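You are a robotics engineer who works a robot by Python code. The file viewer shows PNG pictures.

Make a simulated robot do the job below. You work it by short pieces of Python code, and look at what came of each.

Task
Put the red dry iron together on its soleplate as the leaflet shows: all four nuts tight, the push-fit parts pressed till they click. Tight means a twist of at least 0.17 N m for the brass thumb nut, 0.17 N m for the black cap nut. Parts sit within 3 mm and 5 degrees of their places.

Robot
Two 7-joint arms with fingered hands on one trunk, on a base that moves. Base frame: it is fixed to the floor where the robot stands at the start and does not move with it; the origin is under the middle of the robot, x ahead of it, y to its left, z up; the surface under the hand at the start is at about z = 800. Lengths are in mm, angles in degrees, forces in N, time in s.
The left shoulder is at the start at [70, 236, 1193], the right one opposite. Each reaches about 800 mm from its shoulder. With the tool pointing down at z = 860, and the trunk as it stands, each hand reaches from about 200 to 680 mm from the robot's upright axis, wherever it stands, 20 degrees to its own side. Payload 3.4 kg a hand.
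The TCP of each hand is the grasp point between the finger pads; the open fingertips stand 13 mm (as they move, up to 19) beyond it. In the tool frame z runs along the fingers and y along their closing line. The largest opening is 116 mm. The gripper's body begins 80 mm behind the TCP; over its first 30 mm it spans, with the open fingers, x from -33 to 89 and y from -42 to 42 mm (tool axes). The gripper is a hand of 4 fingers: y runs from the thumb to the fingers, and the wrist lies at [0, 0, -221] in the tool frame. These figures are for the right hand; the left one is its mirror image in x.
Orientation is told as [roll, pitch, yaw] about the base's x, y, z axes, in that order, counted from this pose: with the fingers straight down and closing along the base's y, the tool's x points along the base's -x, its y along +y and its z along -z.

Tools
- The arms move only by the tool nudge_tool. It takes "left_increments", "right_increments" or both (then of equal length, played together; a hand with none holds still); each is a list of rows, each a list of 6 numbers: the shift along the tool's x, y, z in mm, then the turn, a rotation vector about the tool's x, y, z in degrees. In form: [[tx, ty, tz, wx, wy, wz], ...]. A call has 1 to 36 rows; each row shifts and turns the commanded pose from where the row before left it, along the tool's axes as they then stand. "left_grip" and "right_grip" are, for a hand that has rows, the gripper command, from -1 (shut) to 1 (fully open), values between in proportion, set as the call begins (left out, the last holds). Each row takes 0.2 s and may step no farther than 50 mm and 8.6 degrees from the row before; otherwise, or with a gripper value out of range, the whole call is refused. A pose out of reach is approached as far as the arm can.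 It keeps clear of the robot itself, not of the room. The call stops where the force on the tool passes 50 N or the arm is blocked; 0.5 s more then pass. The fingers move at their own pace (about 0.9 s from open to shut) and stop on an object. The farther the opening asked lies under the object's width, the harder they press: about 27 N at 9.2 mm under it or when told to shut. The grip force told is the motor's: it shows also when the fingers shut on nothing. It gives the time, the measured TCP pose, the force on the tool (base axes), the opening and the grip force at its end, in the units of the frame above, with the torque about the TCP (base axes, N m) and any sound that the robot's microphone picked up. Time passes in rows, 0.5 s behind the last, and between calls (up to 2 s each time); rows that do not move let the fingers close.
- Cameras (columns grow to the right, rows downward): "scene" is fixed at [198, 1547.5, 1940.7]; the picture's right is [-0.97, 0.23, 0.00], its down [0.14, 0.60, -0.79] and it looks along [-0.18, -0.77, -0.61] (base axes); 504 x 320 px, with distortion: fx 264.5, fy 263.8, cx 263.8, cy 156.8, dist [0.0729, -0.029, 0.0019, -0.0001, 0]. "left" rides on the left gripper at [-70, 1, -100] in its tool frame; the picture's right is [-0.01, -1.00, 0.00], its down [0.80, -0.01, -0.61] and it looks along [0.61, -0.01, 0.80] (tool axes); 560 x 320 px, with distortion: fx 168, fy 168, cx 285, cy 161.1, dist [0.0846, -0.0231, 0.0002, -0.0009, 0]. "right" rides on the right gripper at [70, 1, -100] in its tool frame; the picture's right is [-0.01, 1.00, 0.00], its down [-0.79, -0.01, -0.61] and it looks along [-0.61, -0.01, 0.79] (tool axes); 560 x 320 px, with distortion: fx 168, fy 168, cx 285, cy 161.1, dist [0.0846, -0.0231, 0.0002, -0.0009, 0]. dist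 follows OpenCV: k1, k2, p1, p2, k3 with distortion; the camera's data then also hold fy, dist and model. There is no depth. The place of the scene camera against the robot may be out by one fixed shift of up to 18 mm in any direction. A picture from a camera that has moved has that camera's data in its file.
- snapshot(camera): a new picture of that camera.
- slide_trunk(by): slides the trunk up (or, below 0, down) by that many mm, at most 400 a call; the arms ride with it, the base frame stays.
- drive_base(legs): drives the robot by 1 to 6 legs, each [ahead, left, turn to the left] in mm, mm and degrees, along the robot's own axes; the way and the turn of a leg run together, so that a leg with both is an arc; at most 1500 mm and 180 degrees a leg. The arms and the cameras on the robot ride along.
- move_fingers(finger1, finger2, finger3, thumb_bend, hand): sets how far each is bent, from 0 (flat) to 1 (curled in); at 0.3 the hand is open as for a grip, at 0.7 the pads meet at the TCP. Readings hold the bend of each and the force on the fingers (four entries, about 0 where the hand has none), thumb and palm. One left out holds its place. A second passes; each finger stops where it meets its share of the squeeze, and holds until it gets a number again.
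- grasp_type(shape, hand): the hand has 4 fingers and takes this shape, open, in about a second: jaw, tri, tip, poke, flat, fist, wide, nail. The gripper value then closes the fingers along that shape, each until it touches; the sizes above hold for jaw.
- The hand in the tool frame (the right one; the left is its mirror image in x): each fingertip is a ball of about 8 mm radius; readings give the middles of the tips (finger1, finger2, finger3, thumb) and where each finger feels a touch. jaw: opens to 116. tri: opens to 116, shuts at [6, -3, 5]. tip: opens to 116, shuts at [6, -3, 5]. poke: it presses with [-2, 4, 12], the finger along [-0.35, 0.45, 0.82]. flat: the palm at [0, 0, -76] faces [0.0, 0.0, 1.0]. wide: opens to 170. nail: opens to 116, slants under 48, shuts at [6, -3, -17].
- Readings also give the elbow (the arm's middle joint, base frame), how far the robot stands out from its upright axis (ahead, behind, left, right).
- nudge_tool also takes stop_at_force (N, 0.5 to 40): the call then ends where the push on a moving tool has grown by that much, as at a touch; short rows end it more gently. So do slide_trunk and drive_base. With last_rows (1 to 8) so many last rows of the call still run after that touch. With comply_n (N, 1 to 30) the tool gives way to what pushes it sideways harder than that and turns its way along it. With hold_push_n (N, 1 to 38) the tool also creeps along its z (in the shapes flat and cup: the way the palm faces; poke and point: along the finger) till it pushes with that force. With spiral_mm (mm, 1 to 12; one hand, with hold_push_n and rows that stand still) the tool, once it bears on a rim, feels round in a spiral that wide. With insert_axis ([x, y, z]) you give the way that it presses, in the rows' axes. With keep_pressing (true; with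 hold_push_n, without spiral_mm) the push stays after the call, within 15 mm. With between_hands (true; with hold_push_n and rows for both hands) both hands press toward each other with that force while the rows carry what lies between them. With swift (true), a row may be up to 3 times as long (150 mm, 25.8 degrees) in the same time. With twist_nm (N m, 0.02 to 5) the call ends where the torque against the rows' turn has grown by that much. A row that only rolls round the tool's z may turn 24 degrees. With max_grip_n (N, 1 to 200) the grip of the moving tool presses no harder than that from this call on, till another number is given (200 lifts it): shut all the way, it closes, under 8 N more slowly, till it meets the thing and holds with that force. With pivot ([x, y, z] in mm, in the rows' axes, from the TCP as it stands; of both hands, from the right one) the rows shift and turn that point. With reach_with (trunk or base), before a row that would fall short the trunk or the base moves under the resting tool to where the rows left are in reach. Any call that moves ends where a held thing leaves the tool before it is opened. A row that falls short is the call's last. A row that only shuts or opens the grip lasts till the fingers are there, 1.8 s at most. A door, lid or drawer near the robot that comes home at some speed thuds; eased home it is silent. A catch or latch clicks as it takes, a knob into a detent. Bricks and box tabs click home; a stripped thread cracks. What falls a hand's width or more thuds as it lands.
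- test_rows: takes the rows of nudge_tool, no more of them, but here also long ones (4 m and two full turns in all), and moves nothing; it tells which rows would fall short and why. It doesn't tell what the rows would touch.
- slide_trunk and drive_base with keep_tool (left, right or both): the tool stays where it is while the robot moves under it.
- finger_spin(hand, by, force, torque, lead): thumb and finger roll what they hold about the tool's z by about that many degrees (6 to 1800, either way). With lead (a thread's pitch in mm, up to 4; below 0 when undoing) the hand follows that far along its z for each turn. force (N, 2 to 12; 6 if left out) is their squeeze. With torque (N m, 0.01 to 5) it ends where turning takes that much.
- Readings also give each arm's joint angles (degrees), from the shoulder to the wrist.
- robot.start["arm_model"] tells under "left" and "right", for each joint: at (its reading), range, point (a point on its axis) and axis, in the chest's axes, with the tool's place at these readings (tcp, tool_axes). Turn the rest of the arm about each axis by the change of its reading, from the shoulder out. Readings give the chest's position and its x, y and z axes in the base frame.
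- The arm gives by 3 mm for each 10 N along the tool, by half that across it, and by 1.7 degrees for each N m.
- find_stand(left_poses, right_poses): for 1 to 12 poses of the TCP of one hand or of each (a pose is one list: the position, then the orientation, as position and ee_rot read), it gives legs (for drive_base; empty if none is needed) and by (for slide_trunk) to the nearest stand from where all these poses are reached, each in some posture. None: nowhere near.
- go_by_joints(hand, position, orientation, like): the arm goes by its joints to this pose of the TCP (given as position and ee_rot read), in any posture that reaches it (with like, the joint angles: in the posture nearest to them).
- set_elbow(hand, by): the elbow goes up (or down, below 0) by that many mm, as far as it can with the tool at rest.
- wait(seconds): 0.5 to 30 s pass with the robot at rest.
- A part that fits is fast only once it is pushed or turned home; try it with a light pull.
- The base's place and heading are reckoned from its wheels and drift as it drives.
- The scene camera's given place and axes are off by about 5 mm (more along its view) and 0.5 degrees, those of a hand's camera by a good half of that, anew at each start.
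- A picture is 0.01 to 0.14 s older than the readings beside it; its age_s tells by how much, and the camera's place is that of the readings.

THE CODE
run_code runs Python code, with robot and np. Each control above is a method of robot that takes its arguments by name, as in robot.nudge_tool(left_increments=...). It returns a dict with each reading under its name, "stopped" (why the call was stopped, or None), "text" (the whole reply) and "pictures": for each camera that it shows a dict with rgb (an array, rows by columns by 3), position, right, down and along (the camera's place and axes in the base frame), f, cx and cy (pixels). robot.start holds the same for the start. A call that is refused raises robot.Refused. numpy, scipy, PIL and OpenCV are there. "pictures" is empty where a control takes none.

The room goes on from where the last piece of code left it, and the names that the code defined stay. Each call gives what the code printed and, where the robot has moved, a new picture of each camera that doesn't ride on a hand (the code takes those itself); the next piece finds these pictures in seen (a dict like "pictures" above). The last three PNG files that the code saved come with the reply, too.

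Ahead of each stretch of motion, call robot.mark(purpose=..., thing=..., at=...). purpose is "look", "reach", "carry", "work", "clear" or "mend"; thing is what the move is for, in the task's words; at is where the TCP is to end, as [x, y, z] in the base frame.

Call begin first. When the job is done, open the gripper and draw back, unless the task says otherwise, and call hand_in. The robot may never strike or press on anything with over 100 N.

Request:
begin()

```text
The code runs in /workdir/runs/start0.
clock: 0.0
left_position: [459.9, 239.3, 1113.1]
left_ee_rot: [0.0, 0.1, 0.0]
left_force: [0.1, 0.1, 0.2]
left_torque: [0.01, 0.03, 0.03]
left_grip_width: 115.7
left_finger_force: 0.1
left_shape: jaw
left_bend: [0.3, 0.3, 0.3, 0.3]
left_finger forces: [0.0, 0.1, 0.1, 0.0, 0.1, 0.0]
left_fingertips: [[-18.9, 66.7, 4.5], [19.1, 66.1, 5.2], [19.2, -64.9, 4.7], [-19.1, -66.0, 4.7]]
left_joint angles: [89.5, 51.2, -63.9, 101.0, -85.2, 115.2, -39.2]
left_elbow: [261.1, 433.2, 1204.7]
right_position: [441.0, -95.3, 1036.9]
right_ee_rot: [0.0, 0.1, 0.0]
right_force: [0.2, 0.3, 0.3]
right_torque: [0.01, -0.01, -0.01]
right_grip_width: 115.8
right_finger_force: 0.0
right_shape: jaw
right_bend: [0.3, 0.3, 0.3, 0.3]
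right_finger forces: [0.0, 0.0, 0.0, 0.0, 0.1, 0.1]
right_fingertips: [[18.6, 65.7, 4.8], [-19.3, 66.3, 4.8], [-18.2, -65.7, 4.5], [18.6, -66.4, 4.7]]
right_joint angles: [73.3, 28.7, -59.1, 104.6, -99.7, 115.1, 159.7]
right_elbow: [316.5, -346.1, 1134.0]
trunk travel left (down, up): [-700.0, 240.0]
robot x, y, heading: [-2.4, 1.4, 0.2]
stands out: [556.0, 263.0, 508.0, 416.0]
chest position: [2.7, 0.9, 1193.9]
chest axes: [[1.0, 0.0, -0.003], [0.0, 1.0, -0.0005], [0.003, 0.0005, 1.0]]
at 0 s; pictures: scene
```

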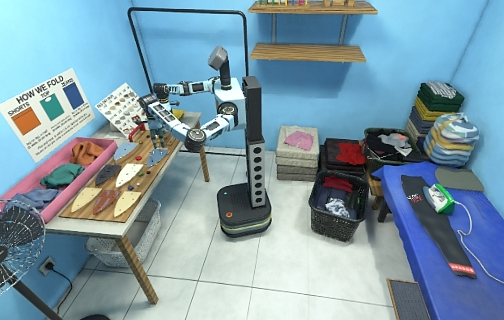

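```python
from PIL import Image
import cv2, json
print(robot.start.keys())
def save(p,name,s=2):
    im=Image.fromarray(p['rgb']); im=im.resize((im.width*s,im.height*s),Image.LANCZOS); im.save(name)
P={}
for c in ['scene','left','right']:
    r=robot.snapshot(camera=c)
    p=r['pictures'][c]; P[c]=p
    print(c,{k:v for k,v in p.items() if k!='rgb'})
    save(p,c+'.png',3)
print(r['text'])
print(robot.start['arm_model'])
```

```text
dict_keys(['stopped', 'text', 'clock', 'left_position', 'left_ee_rot', 'left_force', 'left_torque', 'left_grip_width', 'left_finger_force', 'left_shape', 'left_bend', 'left_finger forces', 'left_fingertips', 'left_joint angles', 'left_elbow', 'right_position', 'right_ee_rot', 'right_force', 'right_torque', 'right_grip_width', 'right_finger_force', 'right_shape', 'right_bend', 'right_finger forces', 'right_fingertips', 'right_joint angles', 'right_elbow', 'trunk travel left (down, up)', 'robot x, y, heading', 'stands out', 'chest position', 'chest axes', 'pictures', 'arm_model'])
scene {'position': array([ 198. , 1547.5, 1940.7]), 'right': array([-0.9721,  0.2345,  0.    ]), 'down': array([ 0.1442,  0.5978, -0.7886]), 'along': array([-0.1849, -0.7666, -0.6149]), 'f': 264.5, 'cx': 263.8, 'cy': 156.8, 'fy': 263.8, 'dist': array([ 0.0729, -0.029 ,  0.0019, -0.0001,  0.    ]), 'model': 'radial', 'age_s': 0.09}
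left {'position': array([ 531.3,  241.7, 1213.6]), 'right': array([ 8.9e-03, -1.0e+00,  5.0e-04]), 'down': array([-0.7945, -0.0067,  0.6073]), 'along': array([-0.6073, -0.0057, -0.7945]), 'f': 168.0, 'cx': 285.0, 'cy': 161.1, 'fy': 168.0, 'dist': array([ 0.0846, -0.0231,  0.0002, -0.0009,  0.    ]), 'model': 'radial', 'age_s': 0.028}
right {'position': array([ 369. ,  -94.4, 1135.9]), 'right': array([ 0.009,  1.   , -0.001]), 'down': array([ 0.7959, -0.0066,  0.6055]), 'along': array([ 0.6054, -0.0063, -0.7959]), 'f': 168.0, 'cx': 285.0, 'cy': 161.1, 'fy': 168.0, 'dist': array([ 0.0846, -0.0231,  0.0002, -0.0009,  0.    ]), 'model': 'radial', 'age_s': 0.03}
taken
{'left': {'at': [89.46, 51.17, -63.86, 100.99, -85.2, 115.22, -39.18], 'range': [[-66.0, 170.0], [-23.0, 147.0], [-147.0, 147.0], [2.0, 144.0], [-164.0, 164.0], [-115.0, 115.0], [-172.0, 172.0]], 'point': [[66.5, 168.6, 0.4], [66.5, 235.5, 0.4], [117.9, 299.4, 0.1], [258.1, 432.4, 11.9], [334.9, 383.1, 55.8], [452.5, 238.4, 144.2], [452.7, 238.4, 89.2]], 'axis': [[0.0, -1.0, -0.0005], [0.0065, -0.0005, 1.0], [-0.627, -0.779, 0.0037], [0.3373, -0.2758, -0.9001], [-0.5697, 0.7013, -0.4284], [0.775, 0.632, 0.0038], [-0.0047, -0.0004, 1.0]], 'slides': [False, False, False, False, False, False, False], 'tcp': [453.5, 238.4, -77.2], 'tool_axes': [[-1.0, -0.0002, -0.0047], [-0.0002, 1.0, 0.0004], [0.0047, 0.0004, -1.0]]}, 'right': {'at': [73.25, 28.69, -59.05, 104.6, -99.68, 115.14, 159.71], 'range': [[-66.0, 170.0], [-23.0, 147.0], [-147.0, 147.0], [2.0, 144.0], [-164.0, 164.0], [-115.0, 115.0], [-172.0, 172.0]], 'point': [[66.5, -169.8, 0.2], [66.5, -236.7, 0.2], [135.4, -276.1, -20.4], [311.9, -346.4, -57.6], [369.5, -271.8, -20.4], [433.8, -96.7, 67.7], [434.1, -96.6, 12.7]], 'axis': [[0.0, -1.0, -0.0005], [-0.2853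, 0.0005, -0.9584], [0.8408, -0.4799, -0.2505], [0.0081, -0.4516, 0.8922], [0.3118, 0.8489, 0.4268], [-0.9379, 0.3468, -0.0045], [0.0049, 0.0005, -1.0]], 'slides': [False, False, False, False, False, False, False], 'tcp': [434.9, -96.5, -153.7], 'tool_axes': [[-1.0, 0.0, -0.0049], [0.0, 1.0, 0.0005], [0.0049, 0.0005, -1.0]]}}
at 0 s; pictures: scene.png, left.png, right.png
```

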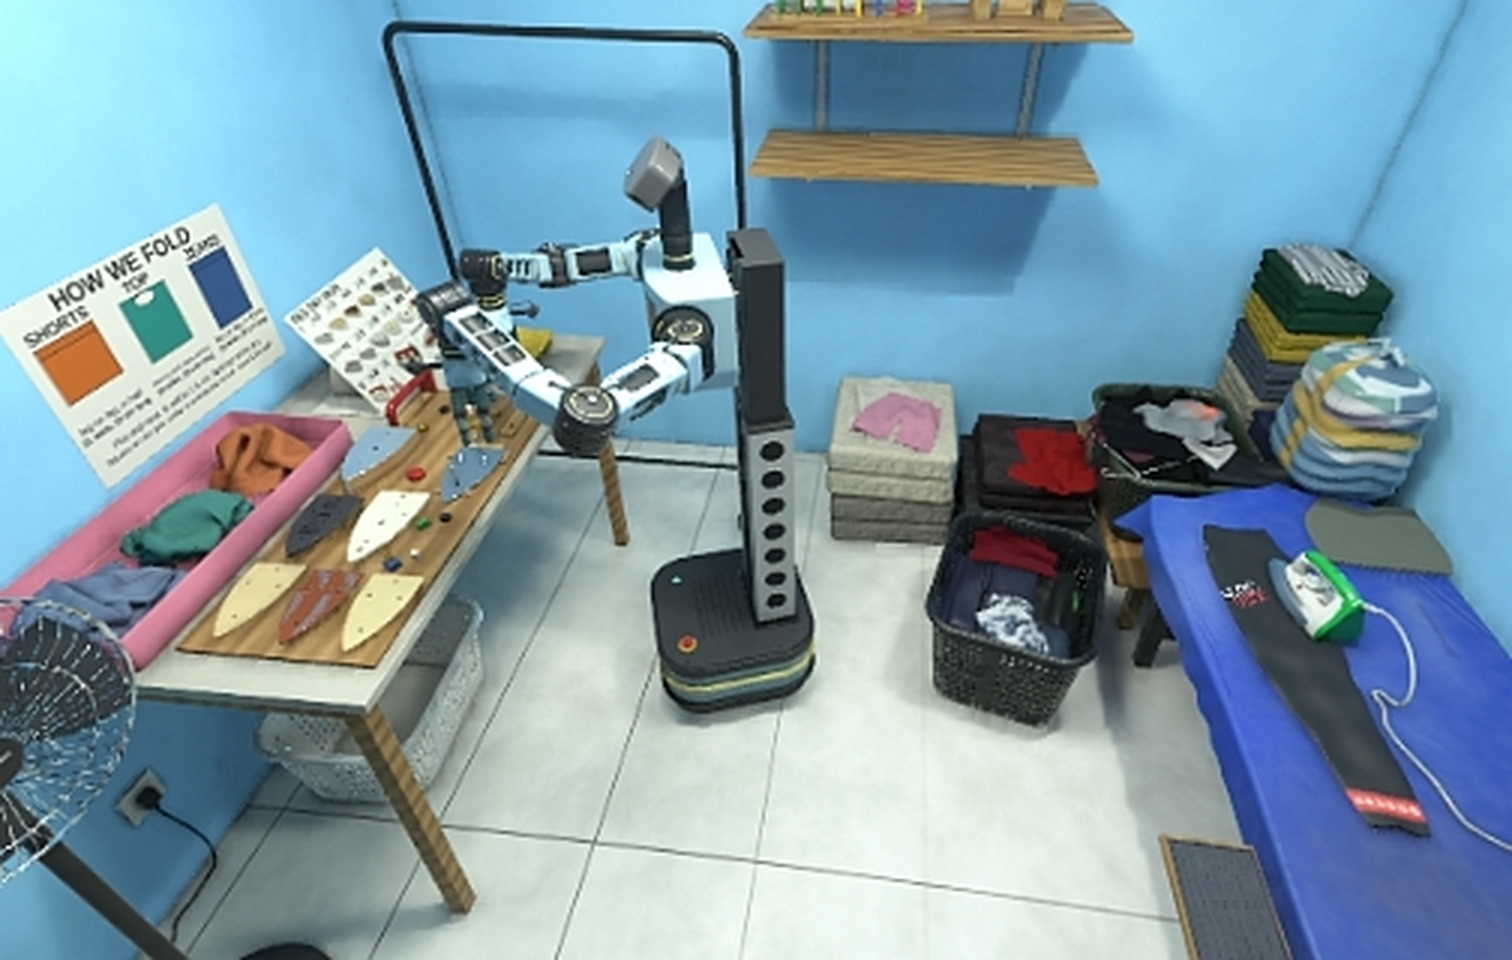

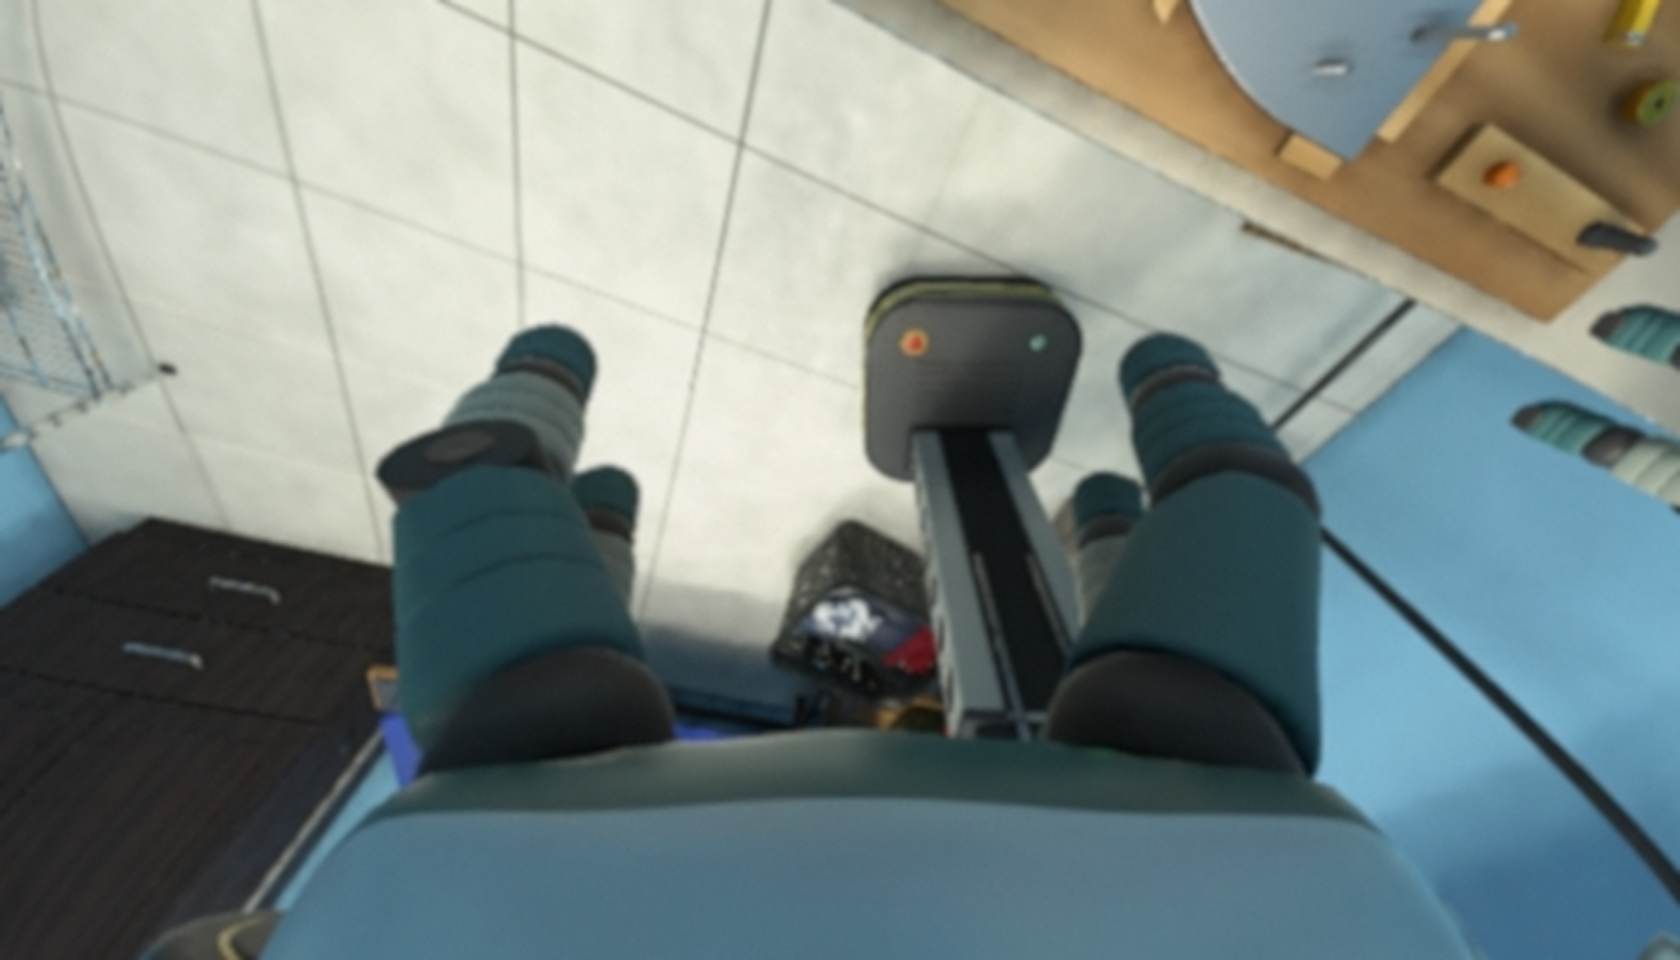

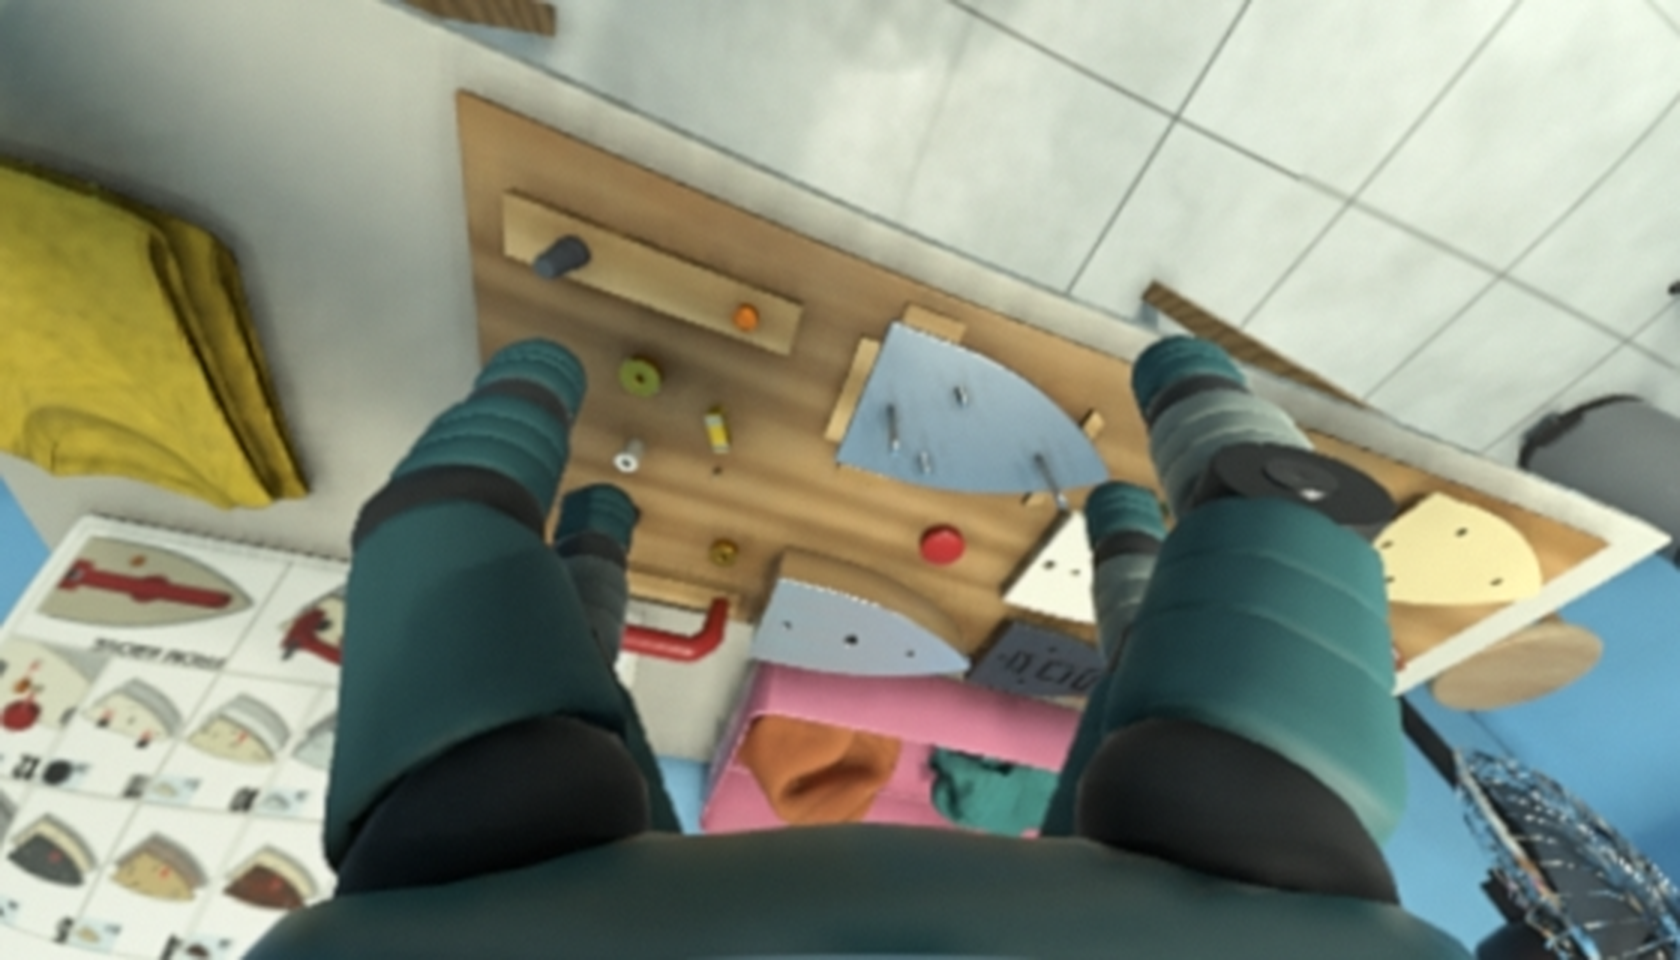

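```python
from scipy.spatial.transform import Rotation as Rot
from PIL import ImageDraw
def Kmat(p): return np.array([[p['f'],0,p['cx']],[0,p.get('fy',p['f']),p['cy']],[0,0,1.]])
def Rcam(p): return np.array([p['right'],p['down'],p['along']],float)
def proj(p,X):
    X=np.asarray(X,float); sh=X.shape[:-1]
    c=(X.reshape(-1,3)-p['position'])@Rcam(p).T
    z=np.where(c[:,2]>1e-6,c[:,2],np.nan)
    x=c[:,0]/z;y=c[:,1]/z
    k1,k2,p1,p2,k3=p['dist']
    r2=x*x+y*y
    rad=1+k1*r2+k2*r2**2+k3*r2**3
    xd=x*rad+2*p1*x*y+p2*(r2+2*x*x); yd=y*rad+p1*(r2+2*y*y)+2*p2*x*y
    bad=r2>4.2
    u=p['f']*xd+p['cx']; v=p.get('fy',p['f'])*yd+p['cy']
    u[bad]=np.nan; v[bad]=np.nan
    return np.stack([u,v],-1).reshape(sh+(2,))
def ray(p,u,v):
    k1,k2,p1,p2,k3=p['dist']
    xd=(u-p['cx'])/p['f']; yd=(v-p['cy'])/p.get('fy',p['f'])
    x,y=xd,yd
    for i in range(50):
        r2=x*x+y*y; rad=1+k1*r2+k2*r2**2+k3*r2**3
        x=(xd-2*p1*x*y-p2*(r2+2*x*x))/rad; y=(yd-p1*(r2+2*y*y)-2*p2*x*y)/rad
    d=Rcam(p).T@np.array([x,y,1.]); return d/np.linalg.norm(d)
def onz(p,u,v,z):
    d=ray(p,u,v); return p['position']+d*(z-p['position'][2])/d[2]
def tri(obs):
    A=np.zeros((3,3));b=np.zeros(3)
    for p,u,v in obs:
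        d=ray(p,u,v);M=np.eye(3)-np.outer(d,d);A+=M;b+=M@p['position']
    X=np.linalg.solve(A,b)
    return X,[np.round(proj(p,X)-[u,v],1) for p,u,v in obs]
def plane_img(p,o,ex,ey,w,h,s):
    # image col along ex, row along ey, s px per mm
    uu,vv=np.meshgrid(np.arange(int(w*s))/s,np.arange(int(h*s))/s)
    X=np.array(o,float)+uu[...,None]*np.array(ex,float)+vv[...,None]*np.array(ey,float)
    uv=np.nan_to_num(proj(p,X),nan=-10).astype(np.float32)
    return cv2.remap(p['rgb'],uv[...,0],uv[...,1],cv2.INTER_CUBIC)
def ortho(p,x0,x1,y0,y1,z,s,name=None,grid=50):
    # up = +x, left = +y
    im=plane_img(p,[x1,y1,z],[0,-1,0],[-1,0,0],y1-y0,x1-x0,s)
    im=Image.fromarray(im); d=ImageDraw.Draw(im,'RGBA')
    if grid:
        for x in np.arange(np.ceil(x0/grid)*grid,x1,grid):
            d.line([(0,(x1-x)*s),(im.width,(x1-x)*s)],fill=(0,255,255,70)); d.text((2,(x1-x)*s),str(int(x)),fill=(255,0,0,255))
        for y in np.arange(np.ceil(y0/grid)*grid,y1,grid):
            d.line([((y1-y)*s,0),((y1-y)*s,im.height)],fill=(0,255,255,70)); d.text(((y1-y)*s+2,2),str(int(y)),fill=(255,0,0,255))
    if name: im.save(name)
    return im
def crop(p,u0,v0,u1,v1,s,name,grid=None):
    a=p['rgb']
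    M=np.array([[1/s,0,u0],[0,1/s,v0]],float)
    im=cv2.warpAffine(a,M,(int((u1-u0)*s),int((v1-v0)*s)),flags=cv2.INTER_CUBIC|cv2.WARP_INVERSE_MAP)
    im=Image.fromarray(im); d=ImageDraw.Draw(im,'RGBA')
    if grid:
        for u in range(int(np.ceil(u0/grid)*grid),int(u1),grid):
            d.line([((u-u0)*s,0),((u-u0)*s,8)],fill=(255,0,0,255)); d.text(((u-u0)*s+2,8),str(u),fill=(255,0,0,255))
        for v in range(int(np.ceil(v0/grid)*grid),int(v1),grid):
            d.line([(0,(v-v0)*s),(8,(v-v0)*s)],fill=(255,0,0,255)); d.text((10,(v-v0)*s),str(v),fill=(255,0,0,255))
    if name: im.save(name)
    return im
P0=dict(P)
ortho(P['scene'],250,1200,-600,900,800,1,'o1.png',100)
ortho(P['right'],250,1200,-600,900,800,1,'o2.png',100)
crop(P['scene'],50,70,200,230,7,'c1.png',10)
```

```text
at 0 s; pictures: o1.png, o2.png, c1.png
```

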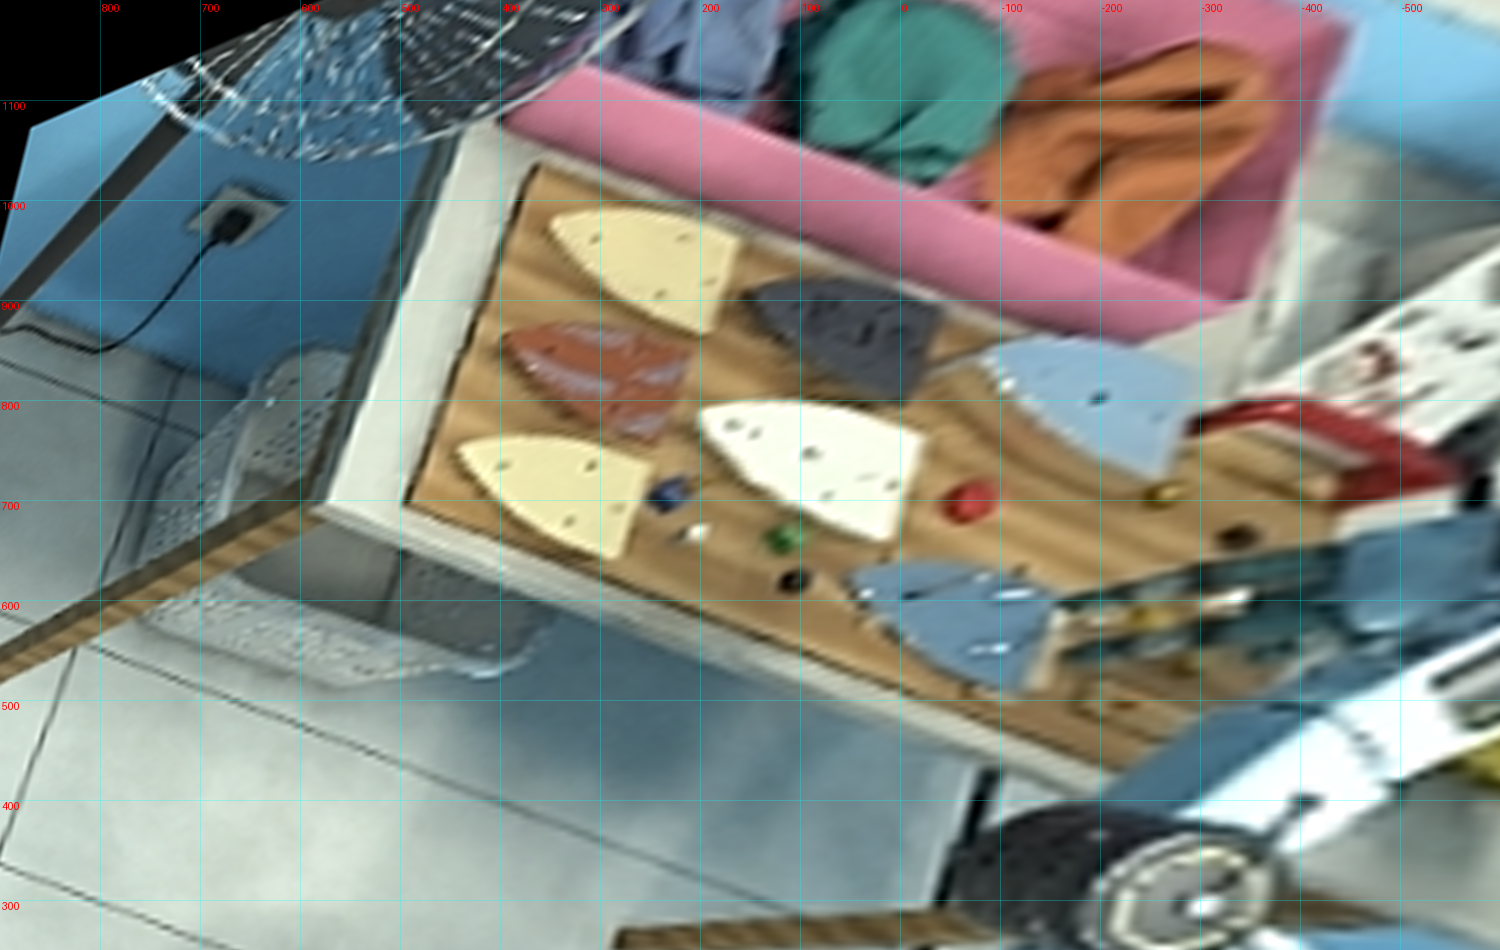

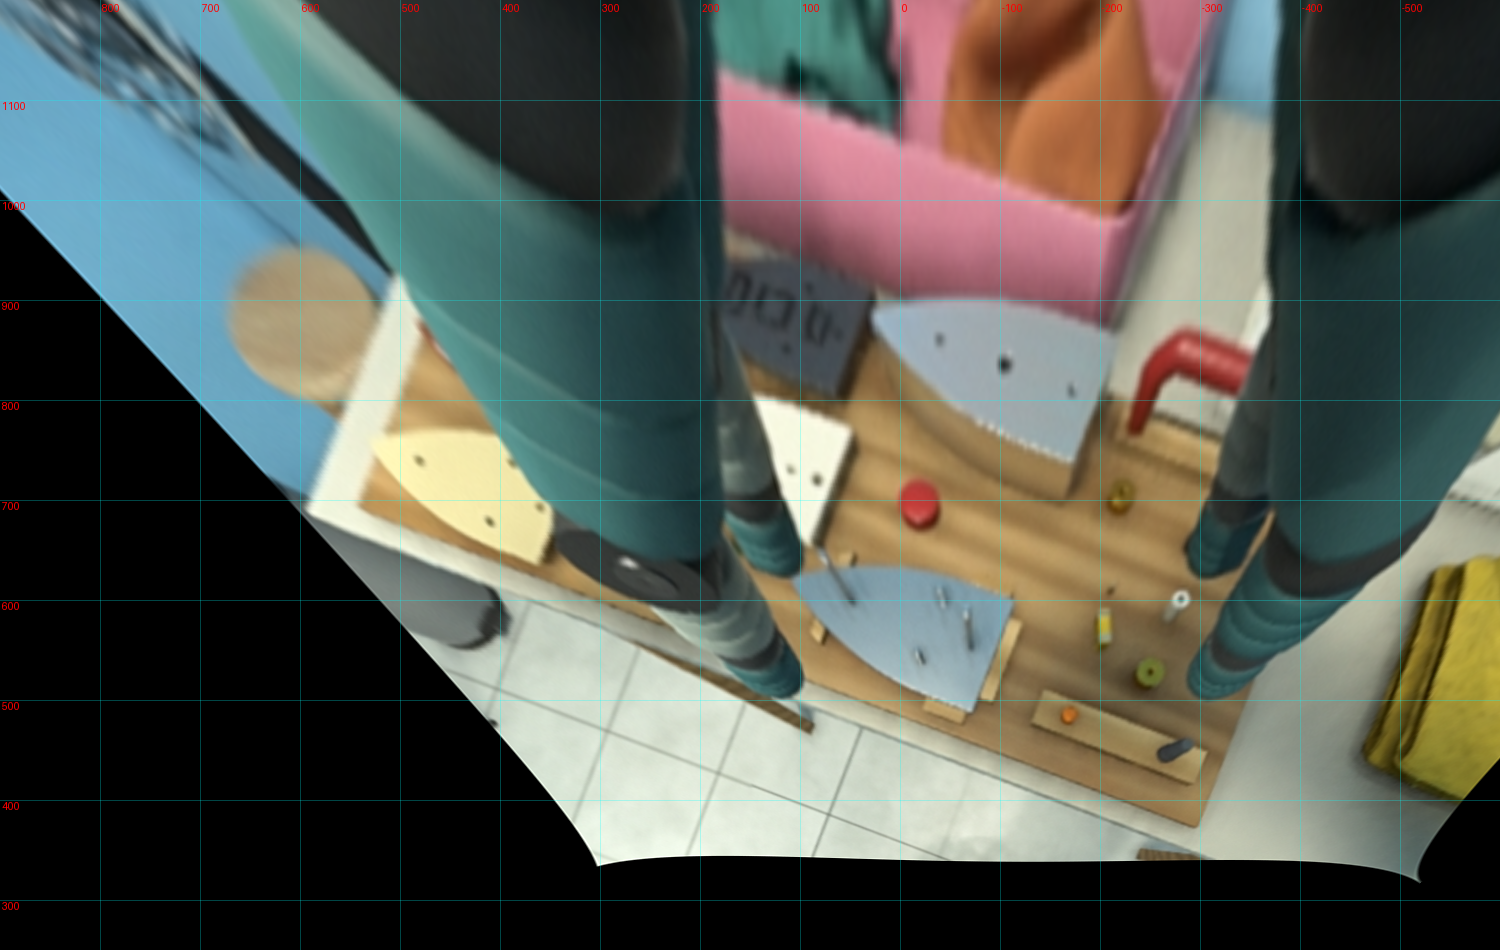

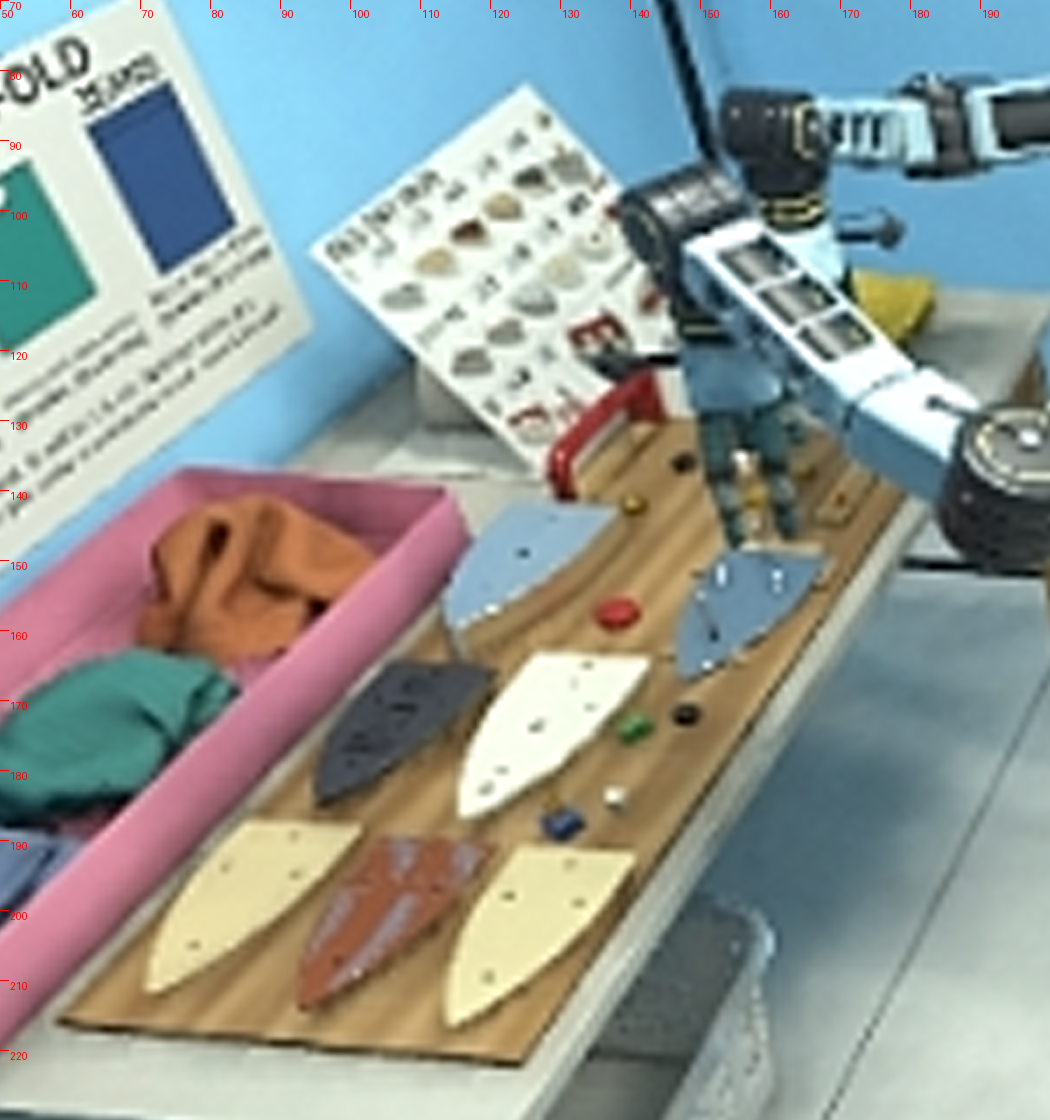

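```python
S=P['scene'];R_=P['right'];L_=P['left']
def c3(u,v): return (u+.5)/3-.5,(v+.5)/3-.5
print('dial',tri([(S,138,157.3),(R_,*c3(942,543))]))
print('corner',tri([(S,124.5,221.7),(R_,*c3(1608,545))]))
print('cream tip',tri([(S,114.5,216.5),(R_,*c3(1540,597))]))
print('lamp',tri([(L_,*c3(1502,174)),(R_,*c3(746,317))]))
print('corner2',tri([(L_,*c3(1548,322)),(R_,*c3(459,92))]))
print('sole corner',tri([(L_,*c3(1350,160)),(R_,*c3(893,322))]))
print('green',tri([(L_,*c3(1655,102)),(R_,*c3(640,378))]))
print('brass',tri([(S,140.3,141.8),(R_,*c3(723,552))]))
print('cover hole',tri([(S,124.7,149),(R_,*c3(851,639))]))
for uv in [(94,105.5),(125.3,82),(128,138.5)]: print(ray(S,*uv))
for uv in [(82,516),(0,640),(350,555)]: print(onz(R_,*c3(*uv),790))
crop(R_,0,160,140,320,7,'c1.png',10)
```

```text
dial (array([678.93948133, -25.69557514, 826.68743664]), [array([1.3, 0.7]), array([-0.7,  3.4])])
corner (array([683.01788959, 511.94071514, 817.90867047]), [array([0.9, 0.2]), array([-0.5,  1.8])])
cream tip (array([730.39325832, 478.20707484, 832.62396416]), [array([1.1, 0.4]), array([-0.5,  2.1])])
lamp (array([ 480.28901936, -165.51434356,  821.9843371 ]), [array([-2.5,  1.5]), array([-0.7,  1.7])])
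corner2 (array([ 377.10830828, -297.08960123,  801.0656354 ]), [array([-2.4,  1.2]), array([-0.5,  2.9])])
sole corner (array([487.08332573, -73.57986193, 813.54396838]), [array([-2.2,  1.8]), array([-0.9,  1.8])])
green (array([ 523.03008571, -244.05998743,  815.21606412]), [array([-1.5,  0.7]), array([-0.5,  0.9])])
brass (array([ 687.39085118, -215.53173745,  826.13726629]), [array([1. , 0.8]), array([-1.1,  3.1])])
cover hole (array([ 767.02997279, -104.64486817,  855.58916841]), [array([0.7, 0.6]), array([-0.7,  2.1])])
[ 0.33156322 -0.8595742  -0.38884191]
[ 0.23636702 -0.909721   -0.34137711]
[ 0.26374589 -0.82513082 -0.49959708]
[ 659.91417786 -744.83957987  790.        ]
[ 827.80457603 -987.57216005  790.        ]
[ 708.69977703 -555.8598705   790.        ]
at 0 s; pictures: c1.png
```

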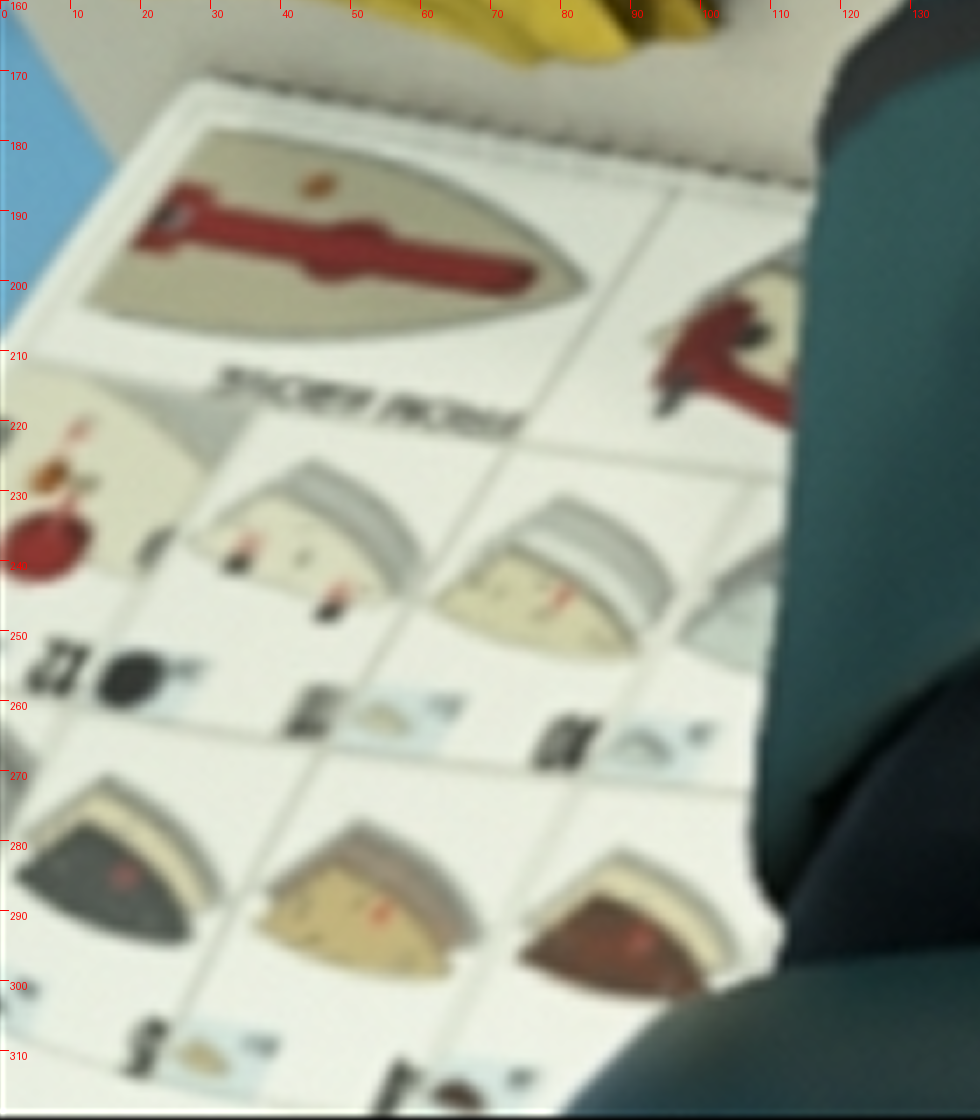

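```python
TH=np.radians(-20.4)
U=np.array([np.cos(TH),np.sin(TH),0]);V=np.array([-np.sin(TH),np.cos(TH),0]);Z=np.array([0,0,1.])
TB=np.array([U,V,Z]).T
def toT(X): return np.asarray(X,float)@TB
def toB(X): return np.asarray(X,float)@TB.T
np.set_printoptions(precision=1,suppress=True,linewidth=160)
for n,uv,z in [('leg near',(465,908),0),('leg far',(622,545),0),('basket top a',(478,605),250),('basket top a',(478,605),350),('basket bot',(400,795),0),('basket bot2',(478,690),0),('base front l',(662,690),50),('base front',(652,575),280),('base front',(652,575),220),('table corner',(372,702),800)]:
    X=onz(S,*c3(*uv),z); print(n,X,toT(X))
print(toT(onz(R_,*c3(1150,290),0)),toT(onz(R_,*c3(552,20),0)))
for z in (200,250,300):
  print(z,[onz(L_,*c3(*uv),z) for uv in [(900,282),(1040,282),(866,340),(1080,340)]])
def orthoT(p,u0,u1,v0,v1,z,s,name=None,grid=50):
    im=plane_img(p,toB([u1,v1,z]),-V,-U,v1-v0,u1-u0,s)
    im=Image.fromarray(im); d=ImageDraw.Draw(im,'RGBA')
    if grid:
        for x in np.arange(np.ceil(u0/grid)*grid,u1,grid):
            d.line([(0,(u1-x)*s),(im.width,(u1-x)*s)],fill=(0,255,255,60)); d.text((2,(u1-x)*s),str(int(x)),fill=(255,0,0,255))
        for y in np.arange(np.ceil(v0/grid)*grid,v1,grid):
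            d.line([((v1-y)*s,0),((v1-y)*s,im.height)],fill=(0,255,255,60)); d.text(((v1-y)*s+2,2),str(int(y)),fill=(255,0,0,255))
    if name: im.save(name)
    return im
orthoT(S,380,950,-250,850,815,1.4,'o1.png');orthoT(R_,380,950,-250,850,812,1.4,'o2.png')
crop(S,70,170,290,320,6,'c1.png',10)
```

```text
leg near [725.8 535.9   0. ] [493.5 755.3   0. ]
leg far [ 300.4 -600.8    0. ] [ 491.  -458.4    0. ]
basket top a [ 695.  -172.3  250. ] [711.5  80.8 250. ]
basket top a [665.6 -70.6 350. ] [648.5 165.9 350. ]
basket bot [910.9 206.4   0. ] [781.8 511.    0. ]
basket bot2 [744.2 -81.4   0. ] [725.9 183.1   0. ]
base front l [227.6  88.4  50. ] [182.5 162.2  50. ]
base front [ 210.  -141.8  280. ] [246.3 -59.7 280. ]
base front [ 210.5 -202.9  220. ] [ 268.  -116.8  220. ]
table corner [686.7 571.1 800. ] [444.6 774.6 800. ]
[487.6 746.    0. ] [ 477.3 -443.3    0. ]
200 [array([245.7, 154.2, 200. ]), array([ 245. , -112.3,  200. ]), array([131.9, 217. , 200. ]), array([ 131.6, -220.3,  200. ])]
250 [array([259.8, 158.5, 250. ]), array([259.1, -94.8, 250. ]), array([151.6, 218.2, 250. ]), array([ 151.3, -197.5,  250. ])]
300 [array([273.9, 162.8, 300. ]), array([273.2, -77.4, 300. ]), array([171.3, 219.4, 300. ]), array([ 171.1, -174.7,  300. ])]
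at 0 s; pictures: o1.png, o2.png, c1.png
```

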